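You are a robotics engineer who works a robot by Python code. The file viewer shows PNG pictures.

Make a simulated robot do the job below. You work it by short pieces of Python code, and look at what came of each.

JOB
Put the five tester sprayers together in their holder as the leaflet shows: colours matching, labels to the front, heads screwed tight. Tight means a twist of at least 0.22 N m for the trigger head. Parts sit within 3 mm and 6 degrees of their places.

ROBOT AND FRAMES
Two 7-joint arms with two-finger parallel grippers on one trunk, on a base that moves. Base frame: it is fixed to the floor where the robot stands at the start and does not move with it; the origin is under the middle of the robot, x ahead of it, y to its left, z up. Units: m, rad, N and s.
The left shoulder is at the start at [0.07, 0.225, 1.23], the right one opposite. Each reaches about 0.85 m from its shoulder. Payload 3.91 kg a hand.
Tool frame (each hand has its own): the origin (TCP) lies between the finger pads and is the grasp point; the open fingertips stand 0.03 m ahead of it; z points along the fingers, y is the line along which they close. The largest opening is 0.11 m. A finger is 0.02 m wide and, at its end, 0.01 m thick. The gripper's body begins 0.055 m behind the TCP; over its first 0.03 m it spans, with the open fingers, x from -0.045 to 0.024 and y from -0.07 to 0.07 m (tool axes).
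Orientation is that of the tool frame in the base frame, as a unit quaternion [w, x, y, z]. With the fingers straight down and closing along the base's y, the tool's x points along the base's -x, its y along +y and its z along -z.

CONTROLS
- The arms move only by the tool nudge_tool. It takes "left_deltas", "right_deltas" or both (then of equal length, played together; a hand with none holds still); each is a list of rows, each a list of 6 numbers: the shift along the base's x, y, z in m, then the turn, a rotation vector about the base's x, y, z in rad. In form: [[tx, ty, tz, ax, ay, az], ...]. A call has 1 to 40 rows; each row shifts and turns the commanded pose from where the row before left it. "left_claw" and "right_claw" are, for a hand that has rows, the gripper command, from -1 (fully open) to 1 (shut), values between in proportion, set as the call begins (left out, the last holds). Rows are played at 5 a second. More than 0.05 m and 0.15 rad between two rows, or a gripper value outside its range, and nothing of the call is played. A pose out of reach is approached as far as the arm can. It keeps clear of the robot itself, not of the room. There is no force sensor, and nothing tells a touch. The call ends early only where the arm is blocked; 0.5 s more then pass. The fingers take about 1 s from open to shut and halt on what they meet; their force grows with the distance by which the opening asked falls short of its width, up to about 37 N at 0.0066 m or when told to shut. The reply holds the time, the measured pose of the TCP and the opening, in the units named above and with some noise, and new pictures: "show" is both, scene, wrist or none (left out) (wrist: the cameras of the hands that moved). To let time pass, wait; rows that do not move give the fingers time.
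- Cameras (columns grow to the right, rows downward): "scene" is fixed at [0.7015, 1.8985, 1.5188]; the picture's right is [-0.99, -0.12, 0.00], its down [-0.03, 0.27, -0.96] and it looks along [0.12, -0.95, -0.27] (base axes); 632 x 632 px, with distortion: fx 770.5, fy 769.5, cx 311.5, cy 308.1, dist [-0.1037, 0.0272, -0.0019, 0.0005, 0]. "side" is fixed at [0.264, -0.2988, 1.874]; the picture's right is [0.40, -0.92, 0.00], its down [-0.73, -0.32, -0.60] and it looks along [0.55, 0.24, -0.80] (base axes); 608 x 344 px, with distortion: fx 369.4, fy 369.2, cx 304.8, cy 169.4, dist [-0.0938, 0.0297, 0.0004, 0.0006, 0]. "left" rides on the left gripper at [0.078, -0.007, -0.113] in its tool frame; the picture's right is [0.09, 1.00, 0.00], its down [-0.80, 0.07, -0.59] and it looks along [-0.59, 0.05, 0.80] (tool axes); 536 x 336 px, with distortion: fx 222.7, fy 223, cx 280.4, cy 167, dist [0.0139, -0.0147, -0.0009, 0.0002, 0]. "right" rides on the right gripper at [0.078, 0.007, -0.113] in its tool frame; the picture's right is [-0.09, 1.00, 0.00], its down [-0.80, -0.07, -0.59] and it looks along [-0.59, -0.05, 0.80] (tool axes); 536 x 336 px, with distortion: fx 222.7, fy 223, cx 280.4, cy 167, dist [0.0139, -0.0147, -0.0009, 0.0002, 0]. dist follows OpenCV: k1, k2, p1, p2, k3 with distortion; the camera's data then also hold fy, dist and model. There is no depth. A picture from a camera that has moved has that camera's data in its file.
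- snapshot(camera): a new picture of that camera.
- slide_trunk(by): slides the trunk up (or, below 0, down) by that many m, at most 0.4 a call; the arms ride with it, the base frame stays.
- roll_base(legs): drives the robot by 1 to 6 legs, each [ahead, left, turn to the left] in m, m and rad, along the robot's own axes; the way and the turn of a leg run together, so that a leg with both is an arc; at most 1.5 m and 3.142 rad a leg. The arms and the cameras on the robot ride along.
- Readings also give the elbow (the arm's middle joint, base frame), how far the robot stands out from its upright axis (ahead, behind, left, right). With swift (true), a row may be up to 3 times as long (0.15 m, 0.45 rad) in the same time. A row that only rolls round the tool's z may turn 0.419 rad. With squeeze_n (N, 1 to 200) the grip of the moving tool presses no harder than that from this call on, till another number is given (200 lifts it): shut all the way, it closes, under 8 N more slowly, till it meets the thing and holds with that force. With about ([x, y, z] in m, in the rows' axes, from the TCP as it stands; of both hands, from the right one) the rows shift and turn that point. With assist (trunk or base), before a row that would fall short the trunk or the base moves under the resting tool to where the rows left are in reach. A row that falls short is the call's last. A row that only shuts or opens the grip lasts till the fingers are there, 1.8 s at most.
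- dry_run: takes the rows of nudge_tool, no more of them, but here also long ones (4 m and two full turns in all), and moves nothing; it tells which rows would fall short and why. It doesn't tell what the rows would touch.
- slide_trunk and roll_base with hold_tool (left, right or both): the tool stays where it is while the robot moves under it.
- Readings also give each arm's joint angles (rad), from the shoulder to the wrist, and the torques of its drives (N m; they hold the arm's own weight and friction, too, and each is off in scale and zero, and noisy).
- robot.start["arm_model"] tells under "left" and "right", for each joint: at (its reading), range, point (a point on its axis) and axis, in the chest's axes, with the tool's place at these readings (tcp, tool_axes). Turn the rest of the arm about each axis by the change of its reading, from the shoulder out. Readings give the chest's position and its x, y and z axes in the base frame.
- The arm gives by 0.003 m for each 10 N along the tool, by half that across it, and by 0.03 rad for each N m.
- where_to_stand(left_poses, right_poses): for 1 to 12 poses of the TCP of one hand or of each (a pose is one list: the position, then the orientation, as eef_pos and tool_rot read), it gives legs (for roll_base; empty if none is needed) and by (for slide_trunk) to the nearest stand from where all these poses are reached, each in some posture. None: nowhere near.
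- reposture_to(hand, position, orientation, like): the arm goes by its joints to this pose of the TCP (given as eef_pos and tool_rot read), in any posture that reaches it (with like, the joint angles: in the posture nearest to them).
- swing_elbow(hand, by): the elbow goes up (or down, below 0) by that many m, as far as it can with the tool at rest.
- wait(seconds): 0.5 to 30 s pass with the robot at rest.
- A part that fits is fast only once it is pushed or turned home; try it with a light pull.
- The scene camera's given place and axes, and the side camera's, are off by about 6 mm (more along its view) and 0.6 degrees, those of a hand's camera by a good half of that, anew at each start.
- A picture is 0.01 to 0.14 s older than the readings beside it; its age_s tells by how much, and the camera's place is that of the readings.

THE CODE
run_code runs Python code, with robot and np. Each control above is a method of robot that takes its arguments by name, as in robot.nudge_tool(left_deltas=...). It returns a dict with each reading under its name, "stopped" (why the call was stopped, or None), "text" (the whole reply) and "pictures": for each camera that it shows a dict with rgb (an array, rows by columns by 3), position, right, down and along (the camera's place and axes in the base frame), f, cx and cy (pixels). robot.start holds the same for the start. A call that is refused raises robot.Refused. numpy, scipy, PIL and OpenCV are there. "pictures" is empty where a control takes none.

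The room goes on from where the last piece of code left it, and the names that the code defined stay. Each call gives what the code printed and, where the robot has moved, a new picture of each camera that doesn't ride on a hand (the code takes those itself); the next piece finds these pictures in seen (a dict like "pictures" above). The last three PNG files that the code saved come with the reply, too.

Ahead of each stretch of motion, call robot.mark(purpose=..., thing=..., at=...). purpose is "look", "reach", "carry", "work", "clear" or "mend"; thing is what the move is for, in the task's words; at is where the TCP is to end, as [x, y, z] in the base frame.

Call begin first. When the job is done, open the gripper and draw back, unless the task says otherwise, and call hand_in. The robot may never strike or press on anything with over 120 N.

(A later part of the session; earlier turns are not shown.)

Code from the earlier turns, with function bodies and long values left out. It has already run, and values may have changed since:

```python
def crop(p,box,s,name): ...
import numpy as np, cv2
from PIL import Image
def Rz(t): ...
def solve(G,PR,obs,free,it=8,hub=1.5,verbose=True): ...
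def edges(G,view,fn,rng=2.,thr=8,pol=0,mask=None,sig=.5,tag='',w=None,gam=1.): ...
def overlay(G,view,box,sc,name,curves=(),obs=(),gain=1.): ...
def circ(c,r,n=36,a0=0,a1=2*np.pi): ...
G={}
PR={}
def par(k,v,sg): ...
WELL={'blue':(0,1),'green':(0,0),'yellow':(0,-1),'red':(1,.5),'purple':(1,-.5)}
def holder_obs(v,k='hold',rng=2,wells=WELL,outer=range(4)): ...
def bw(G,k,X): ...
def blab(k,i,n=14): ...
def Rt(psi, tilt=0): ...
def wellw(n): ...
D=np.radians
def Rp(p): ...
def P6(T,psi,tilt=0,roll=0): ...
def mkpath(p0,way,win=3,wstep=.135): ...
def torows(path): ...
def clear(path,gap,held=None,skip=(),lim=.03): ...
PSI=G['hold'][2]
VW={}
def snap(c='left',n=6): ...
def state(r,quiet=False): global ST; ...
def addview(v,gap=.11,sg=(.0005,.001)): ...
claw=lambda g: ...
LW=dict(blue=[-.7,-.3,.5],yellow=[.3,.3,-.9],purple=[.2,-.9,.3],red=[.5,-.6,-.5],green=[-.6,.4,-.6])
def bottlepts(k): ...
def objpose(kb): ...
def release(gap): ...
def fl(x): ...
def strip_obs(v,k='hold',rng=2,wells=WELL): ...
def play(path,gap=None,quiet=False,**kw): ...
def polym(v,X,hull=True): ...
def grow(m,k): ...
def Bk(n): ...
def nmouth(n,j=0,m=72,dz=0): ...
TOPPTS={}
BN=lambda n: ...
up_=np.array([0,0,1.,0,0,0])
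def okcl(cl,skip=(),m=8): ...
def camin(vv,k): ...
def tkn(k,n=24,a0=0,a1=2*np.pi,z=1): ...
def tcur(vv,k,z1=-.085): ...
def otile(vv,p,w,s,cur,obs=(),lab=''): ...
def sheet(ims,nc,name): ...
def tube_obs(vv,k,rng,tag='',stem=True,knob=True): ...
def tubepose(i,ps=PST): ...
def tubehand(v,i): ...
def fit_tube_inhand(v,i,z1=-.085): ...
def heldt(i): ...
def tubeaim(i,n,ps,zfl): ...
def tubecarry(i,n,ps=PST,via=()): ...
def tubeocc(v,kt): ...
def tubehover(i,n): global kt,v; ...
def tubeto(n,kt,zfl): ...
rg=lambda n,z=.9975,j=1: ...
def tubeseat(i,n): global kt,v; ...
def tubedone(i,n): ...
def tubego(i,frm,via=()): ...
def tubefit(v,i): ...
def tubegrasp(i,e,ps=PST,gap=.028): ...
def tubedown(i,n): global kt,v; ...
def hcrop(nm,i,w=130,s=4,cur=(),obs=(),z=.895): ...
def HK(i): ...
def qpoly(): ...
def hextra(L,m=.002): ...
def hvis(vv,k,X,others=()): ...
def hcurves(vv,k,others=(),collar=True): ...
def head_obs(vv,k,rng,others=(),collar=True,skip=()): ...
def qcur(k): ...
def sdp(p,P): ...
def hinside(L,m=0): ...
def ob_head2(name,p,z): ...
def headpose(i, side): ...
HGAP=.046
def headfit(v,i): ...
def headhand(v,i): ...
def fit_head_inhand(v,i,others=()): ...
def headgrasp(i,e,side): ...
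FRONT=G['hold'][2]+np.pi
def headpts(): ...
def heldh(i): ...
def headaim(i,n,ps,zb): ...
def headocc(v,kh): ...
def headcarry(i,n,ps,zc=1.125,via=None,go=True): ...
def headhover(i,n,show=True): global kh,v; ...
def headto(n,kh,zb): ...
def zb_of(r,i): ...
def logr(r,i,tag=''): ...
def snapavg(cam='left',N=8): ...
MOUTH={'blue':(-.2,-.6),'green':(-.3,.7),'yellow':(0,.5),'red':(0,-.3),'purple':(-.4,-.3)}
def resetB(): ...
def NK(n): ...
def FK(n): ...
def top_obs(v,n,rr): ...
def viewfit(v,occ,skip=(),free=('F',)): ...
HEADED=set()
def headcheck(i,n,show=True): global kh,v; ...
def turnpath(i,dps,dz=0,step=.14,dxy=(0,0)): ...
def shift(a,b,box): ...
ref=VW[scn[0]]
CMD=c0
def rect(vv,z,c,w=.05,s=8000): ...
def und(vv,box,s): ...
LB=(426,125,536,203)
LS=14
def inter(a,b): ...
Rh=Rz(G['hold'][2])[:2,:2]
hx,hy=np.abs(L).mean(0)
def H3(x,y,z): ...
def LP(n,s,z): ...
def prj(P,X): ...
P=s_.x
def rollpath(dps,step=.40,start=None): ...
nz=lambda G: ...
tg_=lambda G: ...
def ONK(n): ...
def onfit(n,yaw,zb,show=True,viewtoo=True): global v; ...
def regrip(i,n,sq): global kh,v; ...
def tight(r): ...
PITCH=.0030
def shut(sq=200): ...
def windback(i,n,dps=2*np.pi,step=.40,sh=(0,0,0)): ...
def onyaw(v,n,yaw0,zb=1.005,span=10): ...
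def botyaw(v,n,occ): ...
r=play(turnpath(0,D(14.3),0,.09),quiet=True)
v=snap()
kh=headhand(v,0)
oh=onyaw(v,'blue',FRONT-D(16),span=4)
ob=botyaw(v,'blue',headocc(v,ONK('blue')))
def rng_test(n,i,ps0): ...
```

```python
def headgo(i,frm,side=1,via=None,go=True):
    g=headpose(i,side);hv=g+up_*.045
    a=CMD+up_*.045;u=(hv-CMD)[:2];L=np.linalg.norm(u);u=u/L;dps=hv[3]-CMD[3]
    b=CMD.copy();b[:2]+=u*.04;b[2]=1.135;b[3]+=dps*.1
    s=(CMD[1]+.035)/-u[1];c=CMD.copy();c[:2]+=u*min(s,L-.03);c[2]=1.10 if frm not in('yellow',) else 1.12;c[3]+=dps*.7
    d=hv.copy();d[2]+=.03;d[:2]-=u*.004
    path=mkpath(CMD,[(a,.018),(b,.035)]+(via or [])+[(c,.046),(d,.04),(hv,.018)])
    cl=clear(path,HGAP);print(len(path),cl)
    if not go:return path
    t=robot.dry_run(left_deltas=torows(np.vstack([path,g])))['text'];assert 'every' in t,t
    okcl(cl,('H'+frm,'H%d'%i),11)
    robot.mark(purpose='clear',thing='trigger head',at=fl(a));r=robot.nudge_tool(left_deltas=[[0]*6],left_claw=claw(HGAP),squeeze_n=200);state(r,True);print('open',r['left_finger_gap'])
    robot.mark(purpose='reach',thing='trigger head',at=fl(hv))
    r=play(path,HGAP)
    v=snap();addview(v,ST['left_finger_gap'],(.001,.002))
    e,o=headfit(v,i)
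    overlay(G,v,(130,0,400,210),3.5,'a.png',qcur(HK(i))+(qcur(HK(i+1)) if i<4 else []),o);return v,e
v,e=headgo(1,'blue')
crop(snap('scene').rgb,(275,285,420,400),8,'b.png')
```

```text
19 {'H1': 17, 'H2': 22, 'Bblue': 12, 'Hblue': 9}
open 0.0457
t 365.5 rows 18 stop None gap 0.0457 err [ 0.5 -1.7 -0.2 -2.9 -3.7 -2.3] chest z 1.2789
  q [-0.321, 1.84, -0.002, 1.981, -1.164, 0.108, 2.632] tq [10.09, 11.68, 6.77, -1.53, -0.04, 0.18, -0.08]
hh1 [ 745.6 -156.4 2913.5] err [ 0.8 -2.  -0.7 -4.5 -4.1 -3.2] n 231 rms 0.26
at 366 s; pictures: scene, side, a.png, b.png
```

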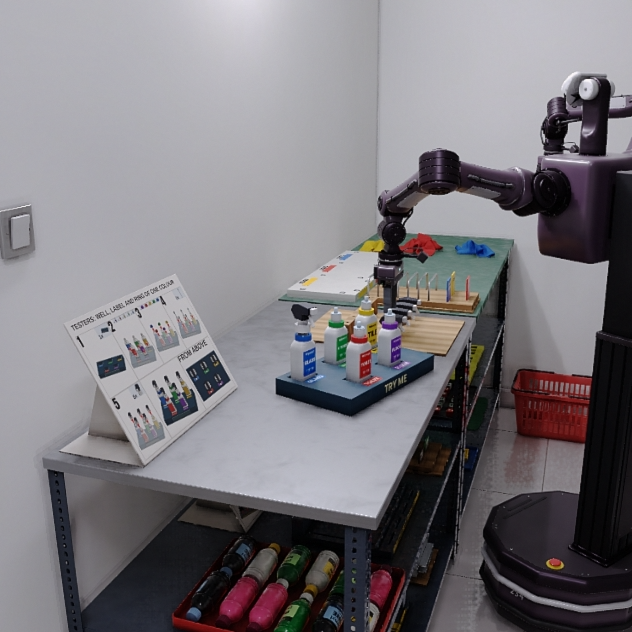

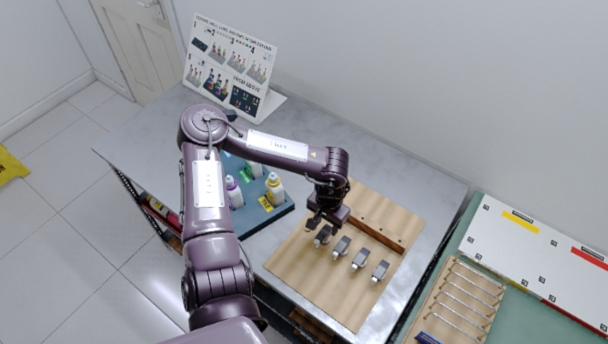

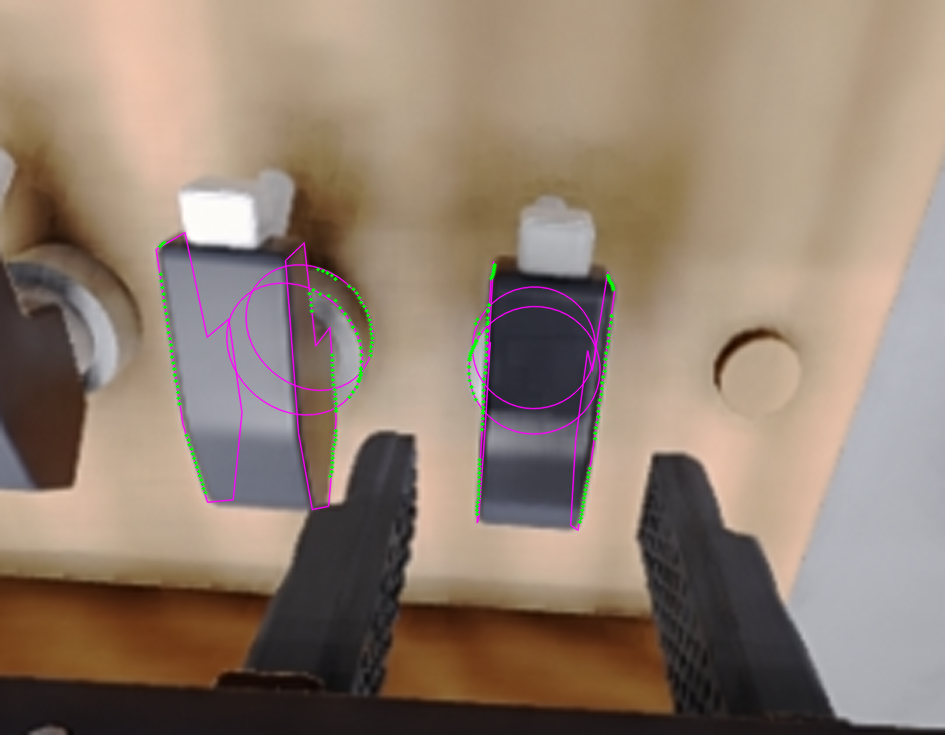

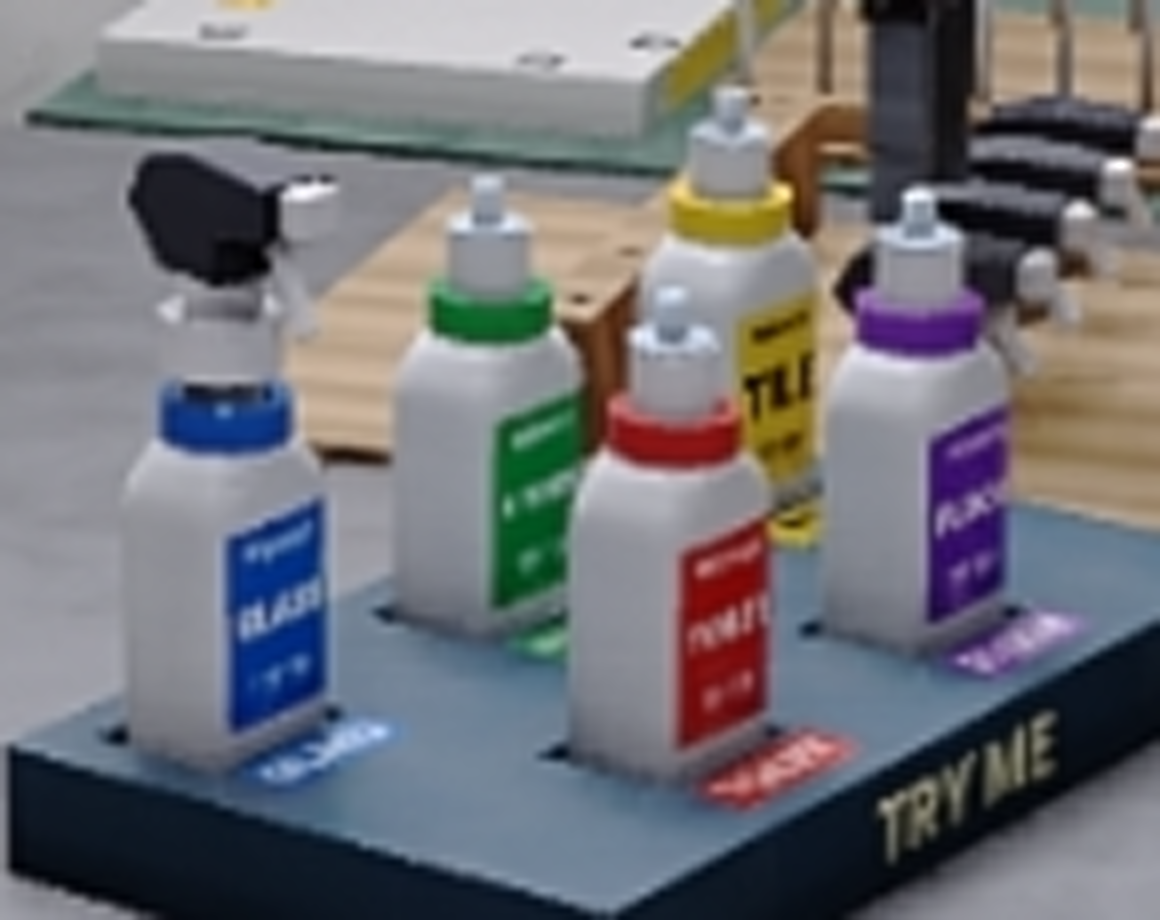

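```python
from scipy.ndimage import gaussian_filter
SS=6
def render(P,zb,zr,ow=2.0,cols=None):
    W,H=(LB[2]-LB[0])*SS,(LB[3]-LB[1])*SS;lab=np.zeros((H,W),np.uint8)
    def pp(X):return np.int32(np.round(((prj(P,np.array(X))+.5)*SS/LS-.5)*16))
    def hull(X,c,ol=True):
        h=cv2.convexHull(pp(X))[:,0];cv2.fillPoly(lab,[h],c,8,4)
        if ol:cv2.polylines(lab,[h],True,1,1,8,4)
    zt=.897;z0_=.859
    hull([H3(-hx,s*hy,z) for s in(1,-1) for z in(zt,z0_)],2);hull([H3(s*hx,-hy,z) for s in(1,-1) for z in(zt,z0_)],2);hull([H3(a*hx,s*hy,zt) for s in(1,-1) for a in(1,-1)],3)
    for j,n_ in enumerate(['blue','green','yellow','red','purple']):
        c=wellw(n_)[:2];k=lambda Y,z=0:np.array(Y)@Rz(FRONT).T+[*c,z]
        s0,s1,sw=G['strip'];hull(k([[-x,y,zt] for x in(s0,s1) for y in(sw,-sw)]),20+j)
        rr=lambda z,a=1:np.vstack([circ([sx*(.0192*a-.006),sy*(.0267*a-.006),z],.006,12) for sx in(1,-1) for sy in(1,-1)])
        hull(k(np.vstack([rr(zt),rr(.972),circ([0,0,.985],.018,24)])),4)
        w,z0,z1=G['lab'];hull(k([[.0192,y,G['wz'][0]+z] for y in(w,-w) for z in(z0,z1)]),10+j)
        hull(k(np.vstack([circ([0,0,z],.019,32) for z in(zr,zr-.012)])),30+j)
        hull(k(np.vstack([circ([0,0,z],.012,32) for z in(zr,1.016)])),4)
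        hull(k(np.vstack([circ([0,0,z],.0173,32) for z in(0,.0171)]),zb),5);hull(k(np.vstack([circ([0,0,z],.0115,32) for z in(0.0171,.03)]),zb),5)
        Q=qpoly();ex=lambda idx:k([[Q[i][0],y,Q[i][1]] for i in idx for y in(.012,-.012)],zb)
        hull(ex([2,3,4,5,6,7]),6,False);hull(k([[x,y,z] for x,z in([.023,.045],[.030,.045],[.033,.018],[.040,.018]) for y in(.004,-.004)],zb),5);hull(ex([0,1,2,7]),6,False)
        hull(k([[x,y,z] for x in(.034,.045) for z in(.048,.060) for y in(.007,-.007)],zb),7)
    return lab
def feats(lab,sg):
    ids=[0,1,2,3,4,5,6,7]+list(range(10,15))+list(range(20,25))+list(range(30,35))
    return np.stack([cv2.resize(cv2.GaussianBlur((lab==i).astype(np.float32),(0,0),sg*SS),None,fx=1/SS,fy=1/SS,interpolation=cv2.INTER_AREA) for i in ids],-1)
img=VW['left127'].rgb[LB[1]:LB[3],LB[0]:LB[2]].astype(float)
mk=cv2.dilate(cv2.resize((render(P,1.004,.9975)>0).astype(np.uint8),img.shape[1::-1],interpolation=cv2.INTER_NEAREST),np.ones((5,5),np.uint8))>0
def resid(x,ret=False):
    F=feats(render(x[:11],x[11],x[12]),.55);A=F[mk];C=np.linalg.solve(A.T@A+1e-3*np.eye(A.shape[1]),A.T@img[mk])
    return (F@C) if ret else (A@C-img[mk]).ravel()
stp=np.r_[[3,3,3,3]*2,[.004]*3,.001,.001]
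for zb0 in(1.000,1.006):
    x=np.r_[P,zb0,.9975]
    for it in range(7):
        r0=resid(x);J=np.stack([(resid(x+stp*np.eye(13)[j])-resid(x-stp*np.eye(13)[j]))/2 for j in range(13)],1);x=x-stp*np.linalg.solve(J.T@J+1e-3*np.eye(13),J.T@r0)
    print(zb0,'-> zb %.4f ring top %.4f rms %.1f'%(x[11],x[12],resid(x).std()))
up=lambda a:cv2.resize(np.clip(a,0,255).astype(np.uint8),None,fx=8,fy=8,interpolation=cv2.INTER_LANCZOS4)
Image.fromarray(np.vstack([up(img),up(resid(x,True))])).save('a.png')
```

```text
1.0 -> zb 1.0041 ring top 0.9967 rms 9.3
1.006 -> zb 1.0050 ring top 0.9973 rms 9.3
at 366 s; pictures: a.png
```

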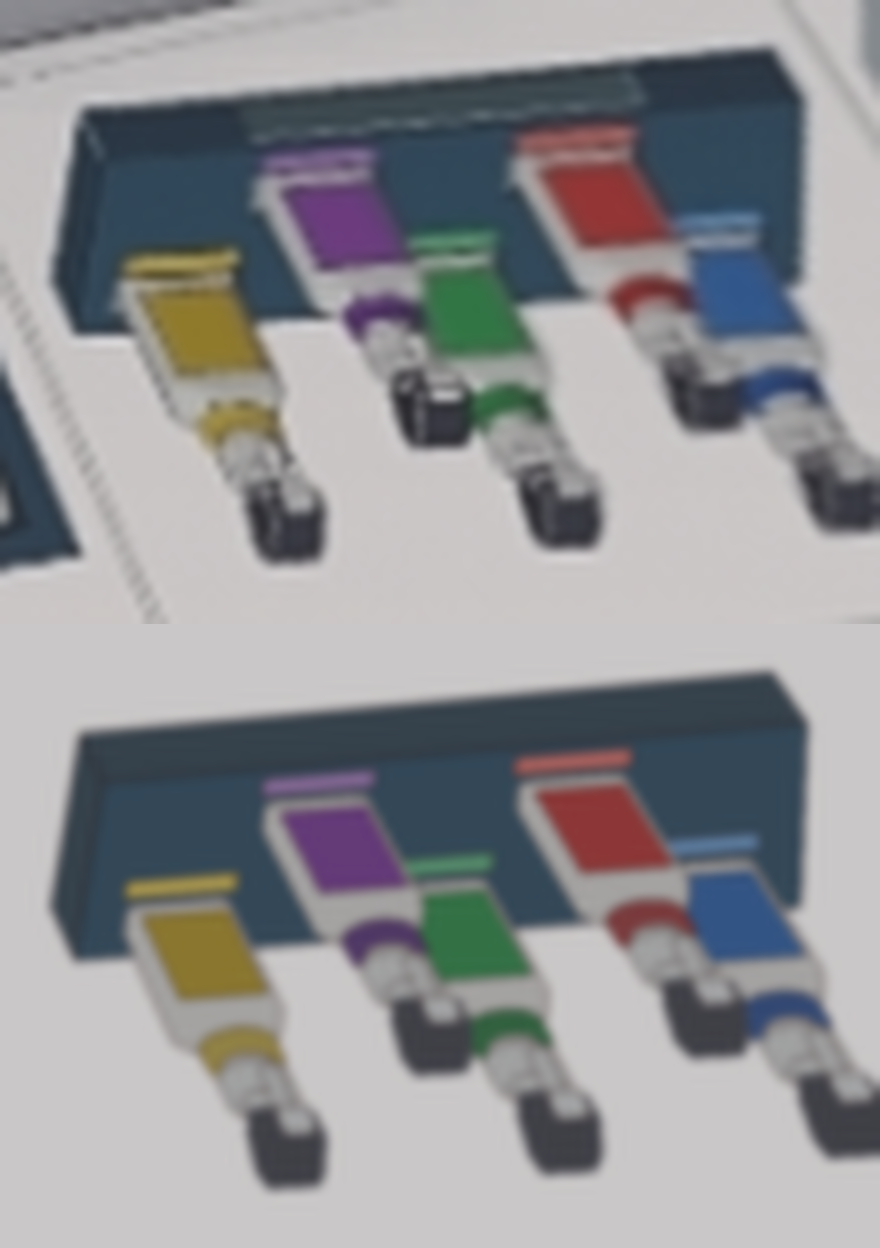

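```python
resetB()
v,kh,o=headgrasp(1,e,1)
def headaim(i,n,ps,zb):
    return P6(np.r_[BN(n),zb]-Rt(ps,0)@G['ih%d'%i][:3],ps,0)
def headcheck(i,n,show=True,bot=False):
    global v,kh
    v=snap();addview(v,ST['left_finger_gap'],(.001,.002));kh=headhand(v,i);oc=headocc(v,kh)
    for m in HEADED:
        if m!=n:oc=oc|headocc(v,ONK(m))
    o=viewfit(v,oc,skip=(n,));R,t=objpose(kh)
    print('collar-neck',((t[:2]-BN(n))*1000).round(1),'bottom z %.4f'%t[2],'lean',(R[:2,2]*1000).round(1),'nozzle-front %.1f'%np.degrees((np.arctan2(R[1,0],R[0,0])-FRONT+np.pi)%(2*np.pi)-np.pi))
    if bot:o=o+botyaw(v,n,oc)
    if show:
        overlay(G,v,(100,0,460,210),3.5,'a.png',qcur(kh)+[nmouth(n,1)],o)
        sc=snap('scene');pp=sc.proj(G,np.array([[*BN(n),1.012]]))[0]
        sheet([otile(sc,pp,44,15,[]),otile(sc,pp,44,15,qcur(kh)+[nmouth(n,1)])],2,'b.png')
    return t
r=headcarry(1,'red',PSI+D(13));t=headcheck(1,'red',bot=True)
```

```text
t 367.1 rows 6 stop None gap 0.0457 err [ 0.4 -0.7 -0.7  2.7  0.9 -0.1] chest z 1.2789
  q [-0.564, 1.852, 0.087, 1.941, -1.025, 0.045, 2.632] tq [10.24, 10.47, 6.2, -0.65, 0.07, -0.06, -0.07]
gap 0.0244 t 368.3 [9.77, 11.15, 6.39, -0.76, 0.07, 0.02, -0.09]
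ih1 [ 0.   0.4 62.9  0.7  1.6  0.9] [0.3 0.1 0.3 2.9 5.1 4. ] [('eAB+', 10, 0.14, 0.13), ('eAB-', 10, 0.01, 0.15), ('xG', 11, -0.01, 0.12), ('eHA+', 3, -0.56, 0.24), ('eHA-', 3, 0.14, 0.09), ('cb', 5, 0.07, 0.32), ('cs', 3, -0.52, 0.21), ('ct', 4, 0.18, 0.38)]
21 {'H2': 22, 'Bred': 23, '*H2': 30, '*board': 1, '*Bred': 4}
t 373.2 rows 20 stop None gap 0.0244 err [ 0.9 -0.9 -0.9 -2.4 -2.2 -2.2] chest z 1.2784
  q [0.417, 2.194, -1.274, 1.253, -0.993, 0.766, 1.47] tq [0.78, 19.43, 3.67, -7.88, 0.01, -0.07, -0.04]
view left161 n 235 rms 0.23 corr [-0.3  0.6  0.3  2.4 -0.1  0.6] sd [0.3 0.3 0.1 0.9 0.7 0.5] [('flgreen', 17, -0.04), ('nkgreen', 5, 0.11), ('nkgreen', 3, -0.34), ('flyellow', 35, -0.01), ('nkyellow', 7, 0.14), ('nkyellow', 7, -0.09), ('flpurple', 35, 0.03), ('nkpurple', 4, -0.1), ('nkpurple', 5, 0.24)]
collar-neck [ 0.8 -1.4] bottom z 1.0208 lean [2.7 2.1] nozzle-front 12.8
red bottle yaw -0.5 shift [-1.3 -1.1] 34
at 373 s; pictures: scene, side, a.png, b.png
```

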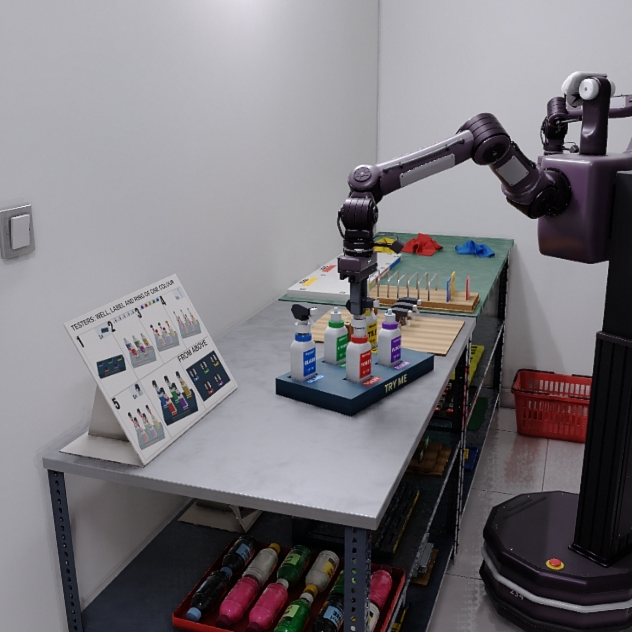

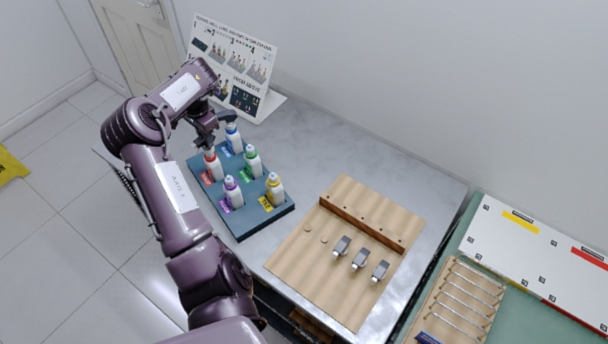

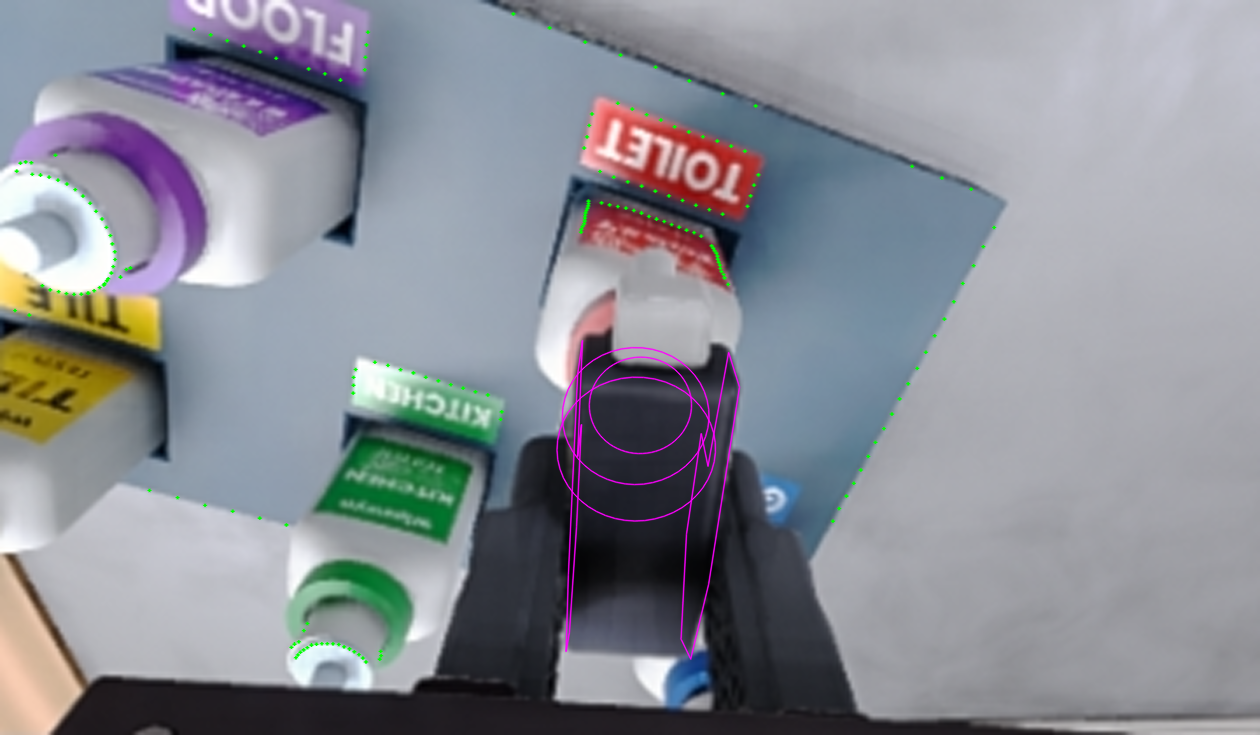

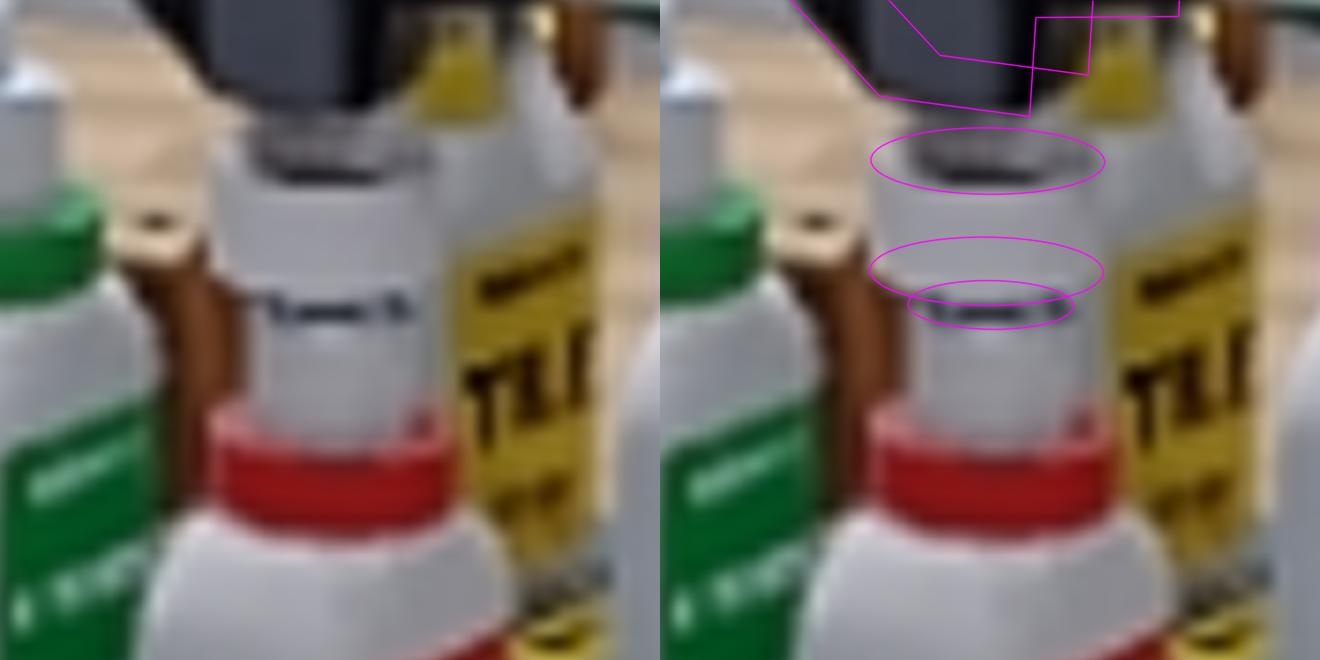

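```python
def obs_for(vv,ns,occ,rr):
    f0=vv.free.copy();f1=f0&~grow(occ,2)
    hb={n:polym(vv,np.vstack([bottlepts(Bk(n))]+[circ([*BN(n),z],.02,12) for z in(.99,1.005)]+[circ([*BN(n),1.03],.006,8)])) for n in WELL}
    vv.free=f1&~grow(np.any(list(hb.values()),0),2);o=holder_obs(vv,rng=rr,wells=())+strip_obs(vv,rng=rr);vv.free=f1
    for n in ns:o+=top_obs(vv,n,rr)
    vv.free=f0;return o
vsn=[k for k in VW if k.startswith('left') and 101<=int(k[4:])<=157 and 'v_'+k in G and np.any(G['v_'+k]!=0)];print(vsn)
REM=['red','purple','green','yellow']
for n_ in REM:PR['B_'+n_]=(G['B_'+n_].copy(),np.array([.0007,.0007,1e-4,1e-4]));PR['F_'+n_]=(np.zeros(2),np.array([.0006,.0006]))
for rr in(1.5,1):
    oo=sum([obs_for(VW[k],REM,headocc(VW[k],headhand(VW[k],0)),rr) for k in vsn],[])+obs_for(v,REM[1:],headocc(v,kh),rr)
    sd=solve(G,PR,oo,['v_'+k for k in vsn+[v.name]]+['B_'+n_ for n_ in REM]+['F_'+n_ for n_ in REM]+['flr','nkr'],it=3,verbose=False)
for n_ in REM:print(n_,'neck-well',((BN(n_)-wellw(n_)[:2])*1000).round(2),(sd['B_'+n_][:2]*1000).round(2),'was',(Rh@np.array(MOUTH[n_])).round(2),'flange',(G['F_'+n_]*1000).round(2))
R,t=objpose(kh);print(((t[:2]-BN('red'))*1000).round(2),G['flr'],G['nkr'])
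```

```text
['left101', 'left103', 'left123', 'left125', 'left127', 'left129', 'left130', 'left132', 'left134', 'left136', 'left137', 'left138', 'left139', 'left140', 'left142', 'left147', 'left149', 'left152', 'left155', 'left157']
red neck-well [-0.23 -0.72] [0.1  0.09] was [-0.15 -0.26] flange [ 0.36 -0.38]
purple neck-well [-0.11 -0.15] [0.14 0.22] was [-0.5  -0.06] flange [0.62 0.31]
green neck-well [-0.01  0.34] [0.06 0.18] was [0.1  0.76] flange [0.12 1.03]
yellow neck-well [0.11 0.39] [0.11 0.28] was [0.25 0.43] flange [-0.06  0.15]
[ 0.98 -0.96] [0.0121] [0.0124]
at 373 s; pictures: none, as the robot has not moved
```

```python
def necktarget(n):return BN(n)+.35*G['F_'+n]
def headseat(i,n):
    global r
    robot.mark(purpose='carry',thing='trigger head',at=fl(headto(n,kh,1.0135)))
    for k in range(3):
        R,t=objpose(kh);d=necktarget(n)-t[:2];print('to go',(d*1000).round(2))
        if np.linalg.norm(d)<.00055:break
        a=CMD.copy();a[:2]+=d*(1.15 if k==0 else 1.0);a[2]+=max(min(1.0192-t[2],0),-.002) if k==0 else 0
        r=play(np.array([CMD,a]),quiet=True);logr(r,i);headcheck(i,n,False)
    R,t=objpose(kh);d=necktarget(n)-t[:2];assert np.linalg.norm(d)<.0008,d
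    a=CMD.copy();a[:2]+=d*.6;dz=1.0115-t[2]
    r=play(np.array([CMD]+[a+up_*dz*f for f in(.25,.5,.75,1)]),quiet=True);logr(r,i)
    return headcheck(i,n,True,True)
t=headseat(1,'red')
```

```text
to go [-0.86  0.83]
 t 373.9 psi -17.6 cmd zb 1.0200 zb 1.0191 err [ 1.7 -0.6 -0.9 -2.2 -1.7 -1.3] gap 0.0244 tq [0.99, 19.23, 3.53, -7.63, -0.04, -0.08, 0.0] q7 1.47 
view left163 n 226 rms 0.25 corr [-0.7 -0.5 -0.2  0.2  1.7  1.1] sd [0.3 0.3 0.1 0.9 0.7 0.6] [('flgreen', 14, 0.11), ('nkgreen', 5, 0.05), ('nkgreen', 3, 0.06), ('flyellow', 36, -0.09), ('nkyellow', 8, -0.02), ('nkyellow', 7, 0.08), ('flpurple', 34, 0.05), ('nkpurple', 5, 0.01), ('nkpurple', 6, 0.03)]
collar-neck [ 0.1 -0.5] bottom z 1.0197 lean [3.8 2. ] nozzle-front 12.7
to go [-0.1   0.49]
 t 375.0 psi -17.6 cmd zb 1.0118 zb 1.0128 err [ 0.  -0.6  1.  -2.3  0.2  1. ] gap 0.0244 tq [0.42, 16.5, 2.99, -6.92, 0.03, 0.14, 0.01] q7 1.477 
view left164 n 211 rms 0.23 corr [-0.8  0.6 -0.2 -0.   0.7  1.3] sd [0.3 0.3 0.1 0.9 0.7 0.5] [('nkgreen', 3, -0.21), ('flyellow', 38, -0.02), ('nkyellow', 8, 0.03), ('nkyellow', 7, 0.08), ('flpurple', 35, 0.04), ('nkpurple', 6, 0.07), ('nkpurple', 4, 0.04)]
collar-neck [-0.3  0.2] bottom z 1.0132 lean [ 1.1 -0.3] nozzle-front 12.8
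red bottle yaw 0.4 shift [-1.6 -0.7] 30
at 375 s; pictures: scene, side, a.png, b.png
```

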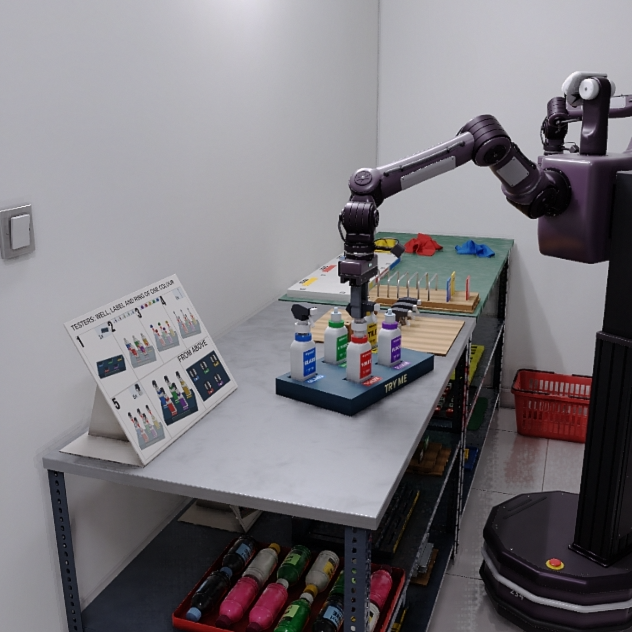

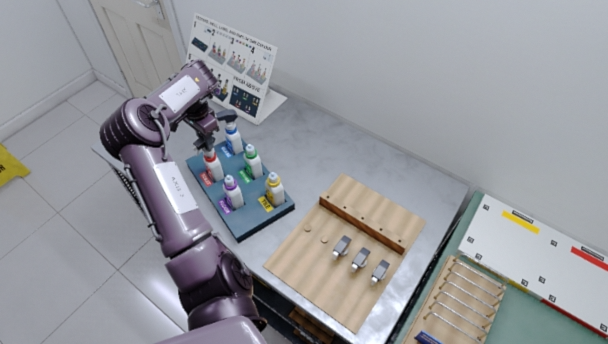

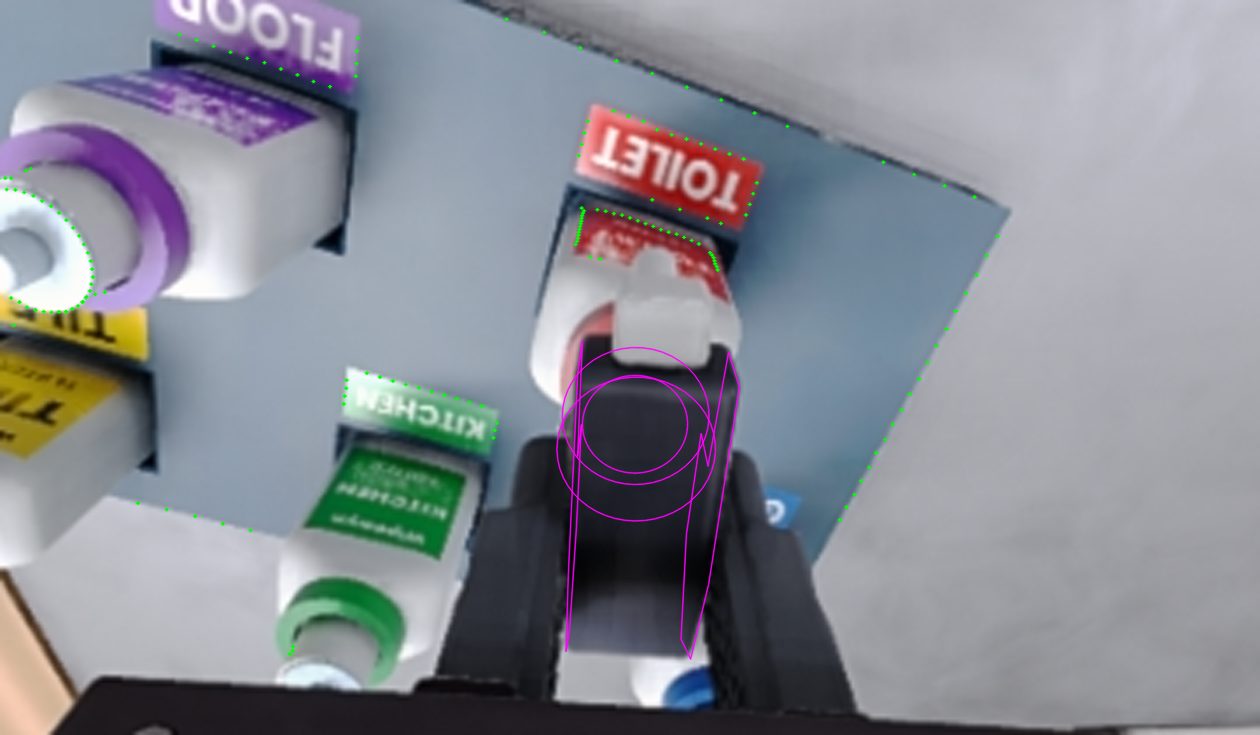

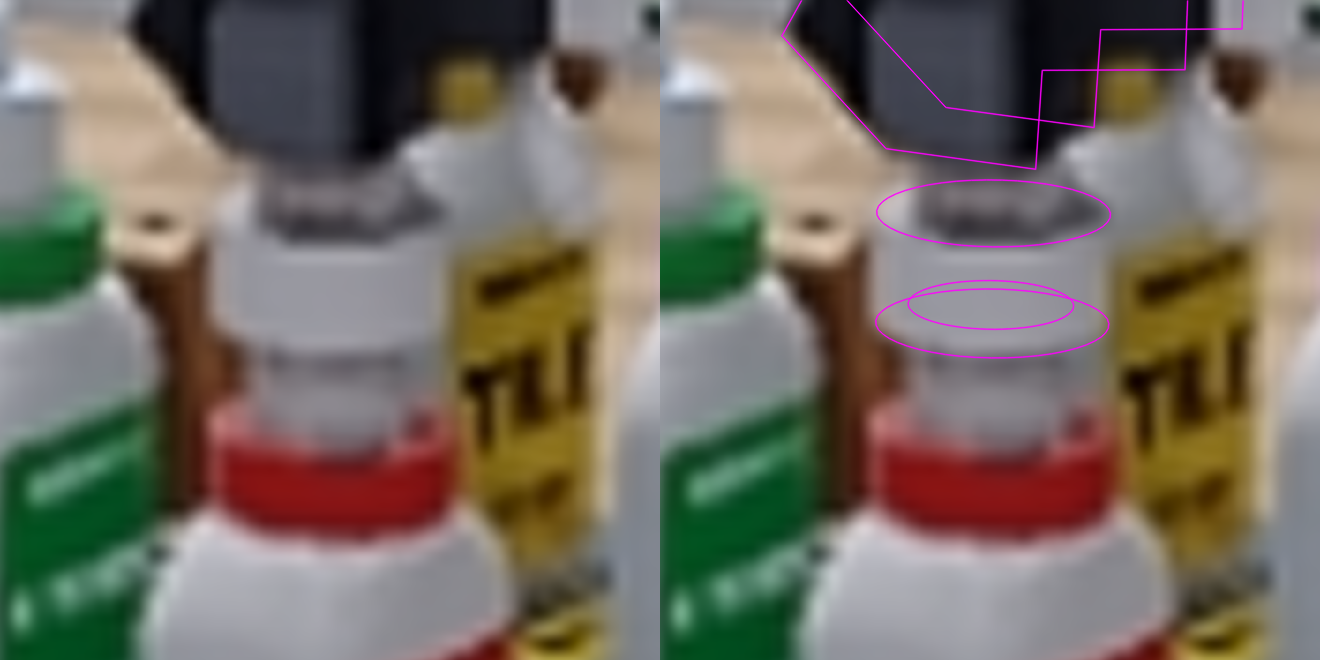

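```python
def strokepath(dps,dz1,dz2,step=.27):
    s=np.sign(dps);e_=.13;rest=abs(dps)-2*e_;n=max(1,int(np.ceil(rest/step)));inc=np.r_[e_,np.full(n,rest/n),e_]*s
    out=np.tile(CMD,(len(inc)+1,1));out[1:,3]+=np.cumsum(inc);out[1:,2]+=dz1;out[-1,2]+=dz2;return out
def hold_moved():
    sc=snap('scene');VW.pop(sc.name);return (shift(ref,sc,(378,372,440,400))/.455).round(1),(shift(ref,sc,(272,372,288,398))/.455).round(1)
i,n='1','red';i=1
print(CMD)
robot.mark(purpose='work',thing='trigger head',at=fl(CMD))
p_=strokepath(D(-330)-CMD[3],-.0015,-.0005);TURNED=np.degrees(CMD[3])+330
r=play(p_,quiet=True);logr(r,i,'%.0f'%TURNED);print(r['left_joint angles'])
t=headcheck(i,n);print(hold_moved())
print(robot.dry_run(left_deltas=torows(rollpath(2*np.pi)))['text'][:150])
```

```text
[ 0.8048  0.2588  1.0748 -0.3072  0.      0.    ]
312 t 379.8 psi -330.0 cmd zb 1.0098 zb 1.0108 err [ 0.5 -0.4  0.9 -6.7  4.1  3. ] gap 0.0244 tq [3.16, 14.73, -5.59, -4.97, 0.34, 0.54, -0.09] q7 -2.627 
[-0.644, 2.248, -1.646, 1.253, 1.019, 0.712, -2.627]
view left166 n 116 rms 0.24 corr [-0.8 -0.2 -0.8 -0.9 -3.8  7.5] sd [0.4 0.4 0.2 1.2 1.2 0.9] [('flgreen', 36, 0.03), ('nkgreen', 5, -0.01), ('nkgreen', 7, 0.06)]
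collar-neck [-0.2  0.1] bottom z 1.0110 lean [-2.2 -1.8] nozzle-front 60.5
(array([0., 0.]), array([0., 0.]))
every row is in reach
at 380 s; pictures: scene, side, a.png, b.png
```

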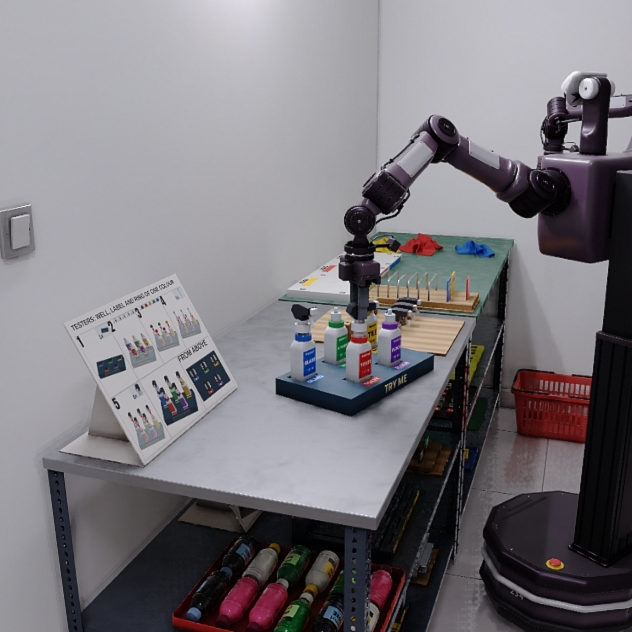

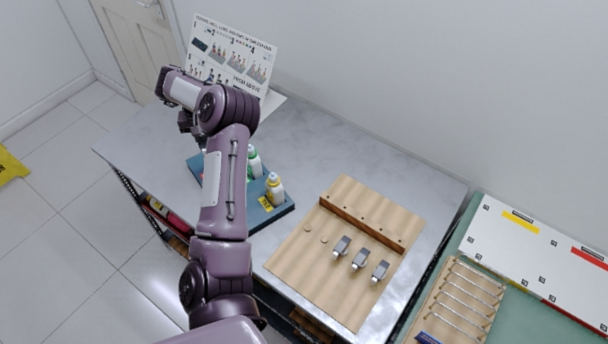

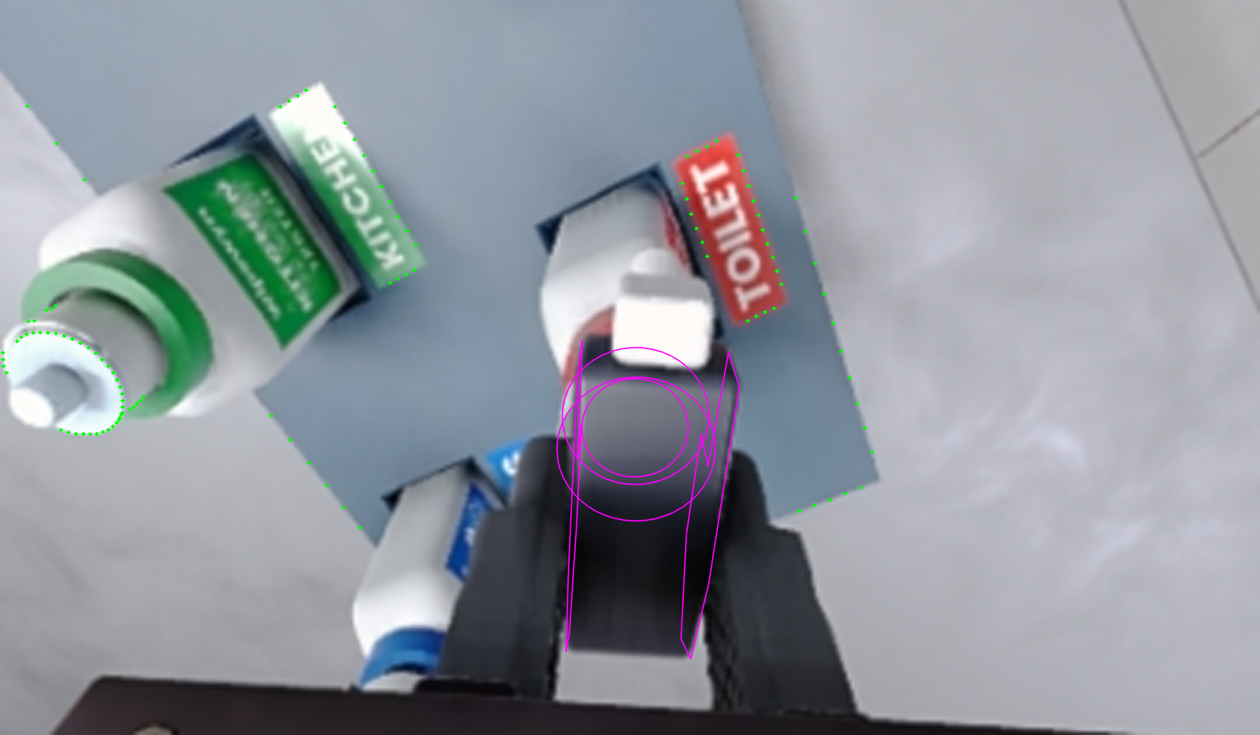

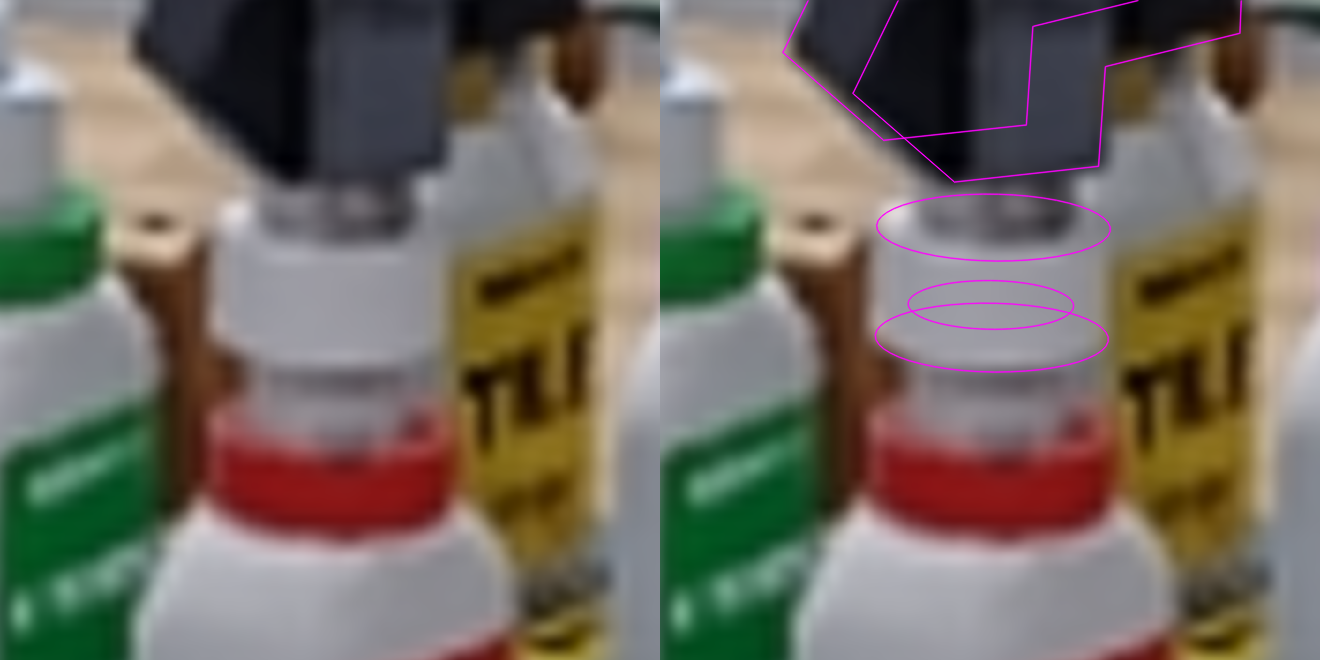

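```python
def backpath(dps,sh,step=.38):
    e_=.14;rest=dps-2*e_;n=int(np.ceil(rest/step));inc=np.r_[e_,np.full(n,rest/n),e_]
    out=np.tile(CMD,(len(inc)+1,1));out[1:,3]+=np.cumsum(inc);out[1:,:3]+=sh;out[1:,4:]=0;return out
def cycle_back(i,n,zb):
    """open, a full turn back, grip again; zb: the collar's height now"""
    global CMD,r
    k='ih%d'%i;R=Rp(CMD);free=ST_ERR.copy()
    want=np.r_[wellw(n)[:2]+.5*(BN(n)-wellw(n)[:2]),zb+.0635]-R[:,1]*.0003
    sh=want-(CMD[:3]+free);sh=np.clip(sh,-.003,.003)
    ob_head2('H'+n,[*BN(n),CMD[3]+np.pi],zb)
    cl=clear(np.array([np.r_[want,a,0,0] for a in np.linspace(0,2*np.pi,50)]),.11);okcl(cl,('H'+n,),5)
    release(.11)
    r=play(backpath(2*np.pi,sh),quiet=True);e=r['m']-CMD
    print('back t',r['time'],'shift',(sh*1000).round(1),'err',(e*1000).round(1),'off',((r['m'][:3]-want)*1000).round(1),'q',r['left_joint angles'],cl)
    ST_ERR[:]=e[:3]*.4;CMD[:3]+=e[:3]*.6
    G[k][2]=r['m'][2]-zb;r=regrip(i,n,200);assert r['left_finger_gap']<.026,r['left_finger_gap']
    assert np.hypot(G[k][0],G[k][1])<.0025
def stroke(i,n,dps):
    global TURNED,r
    f=abs(dps)/(2*np.pi);r=play(strokepath(dps,-.0024*f,-.0006*f),quiet=True);TURNED+=-np.degrees(dps);logr(r,i,'%.0f'%TURNED)
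ST_ERR=np.zeros(3);ZB=lambda:1.0135-PITCH*TURNED/360
robot.mark(purpose='work',thing='trigger head',at=fl(CMD))
cycle_back(i,n,ZB());stroke(i,n,-2*np.pi)
t=headcheck(i,n);print(hold_moved())
```

```text
open 0.1098 t 380.9
back t 385.0 shift [ 1.3 -1.2  1.6] err [ 0.8 -0.9 -1.3 -0.4  0.1  4.5] off [ 0.8 -0.9 -1.3] q [0.613, 2.128, -1.267, 1.196, -1.194, 0.618, 2.171] {'Hblue': 20, 'Hred': 8}
gap 0.0241 t 386.3 [-0.49, 16.37, 5.3, -6.7, 0.03, 0.16, -0.08]
ih1 [-0.6  0.3 63.7  1.2  2.9  1.4]
672 t 391.6 psi -330.0 cmd zb 1.0070 zb 1.0076 err [ 0.7  0.4  0.6 -6.9 -3.2 10.1] gap 0.0241 tq [4.95, 15.19, -5.09, -6.99, 0.72, 0.01, -0.11] q7 -2.63 
view left170 n 118 rms 0.30 corr [-1.5 -1.  -1.5 -0.3 -3.5  7. ] sd [0.4 0.4 0.2 1.2 1.3 0.9] [('flgreen', 37, 0.02), ('nkgreen', 7, -0.07), ('nkgreen', 7, 0.12)]
collar-neck [ 1.1 -1. ] bottom z 1.0080 lean [ 8.7 -2.6] nozzle-front 60.5
(array([0., 0.]), array([0., 0.]))
at 392 s; pictures: scene, side, a.png, b.png
```

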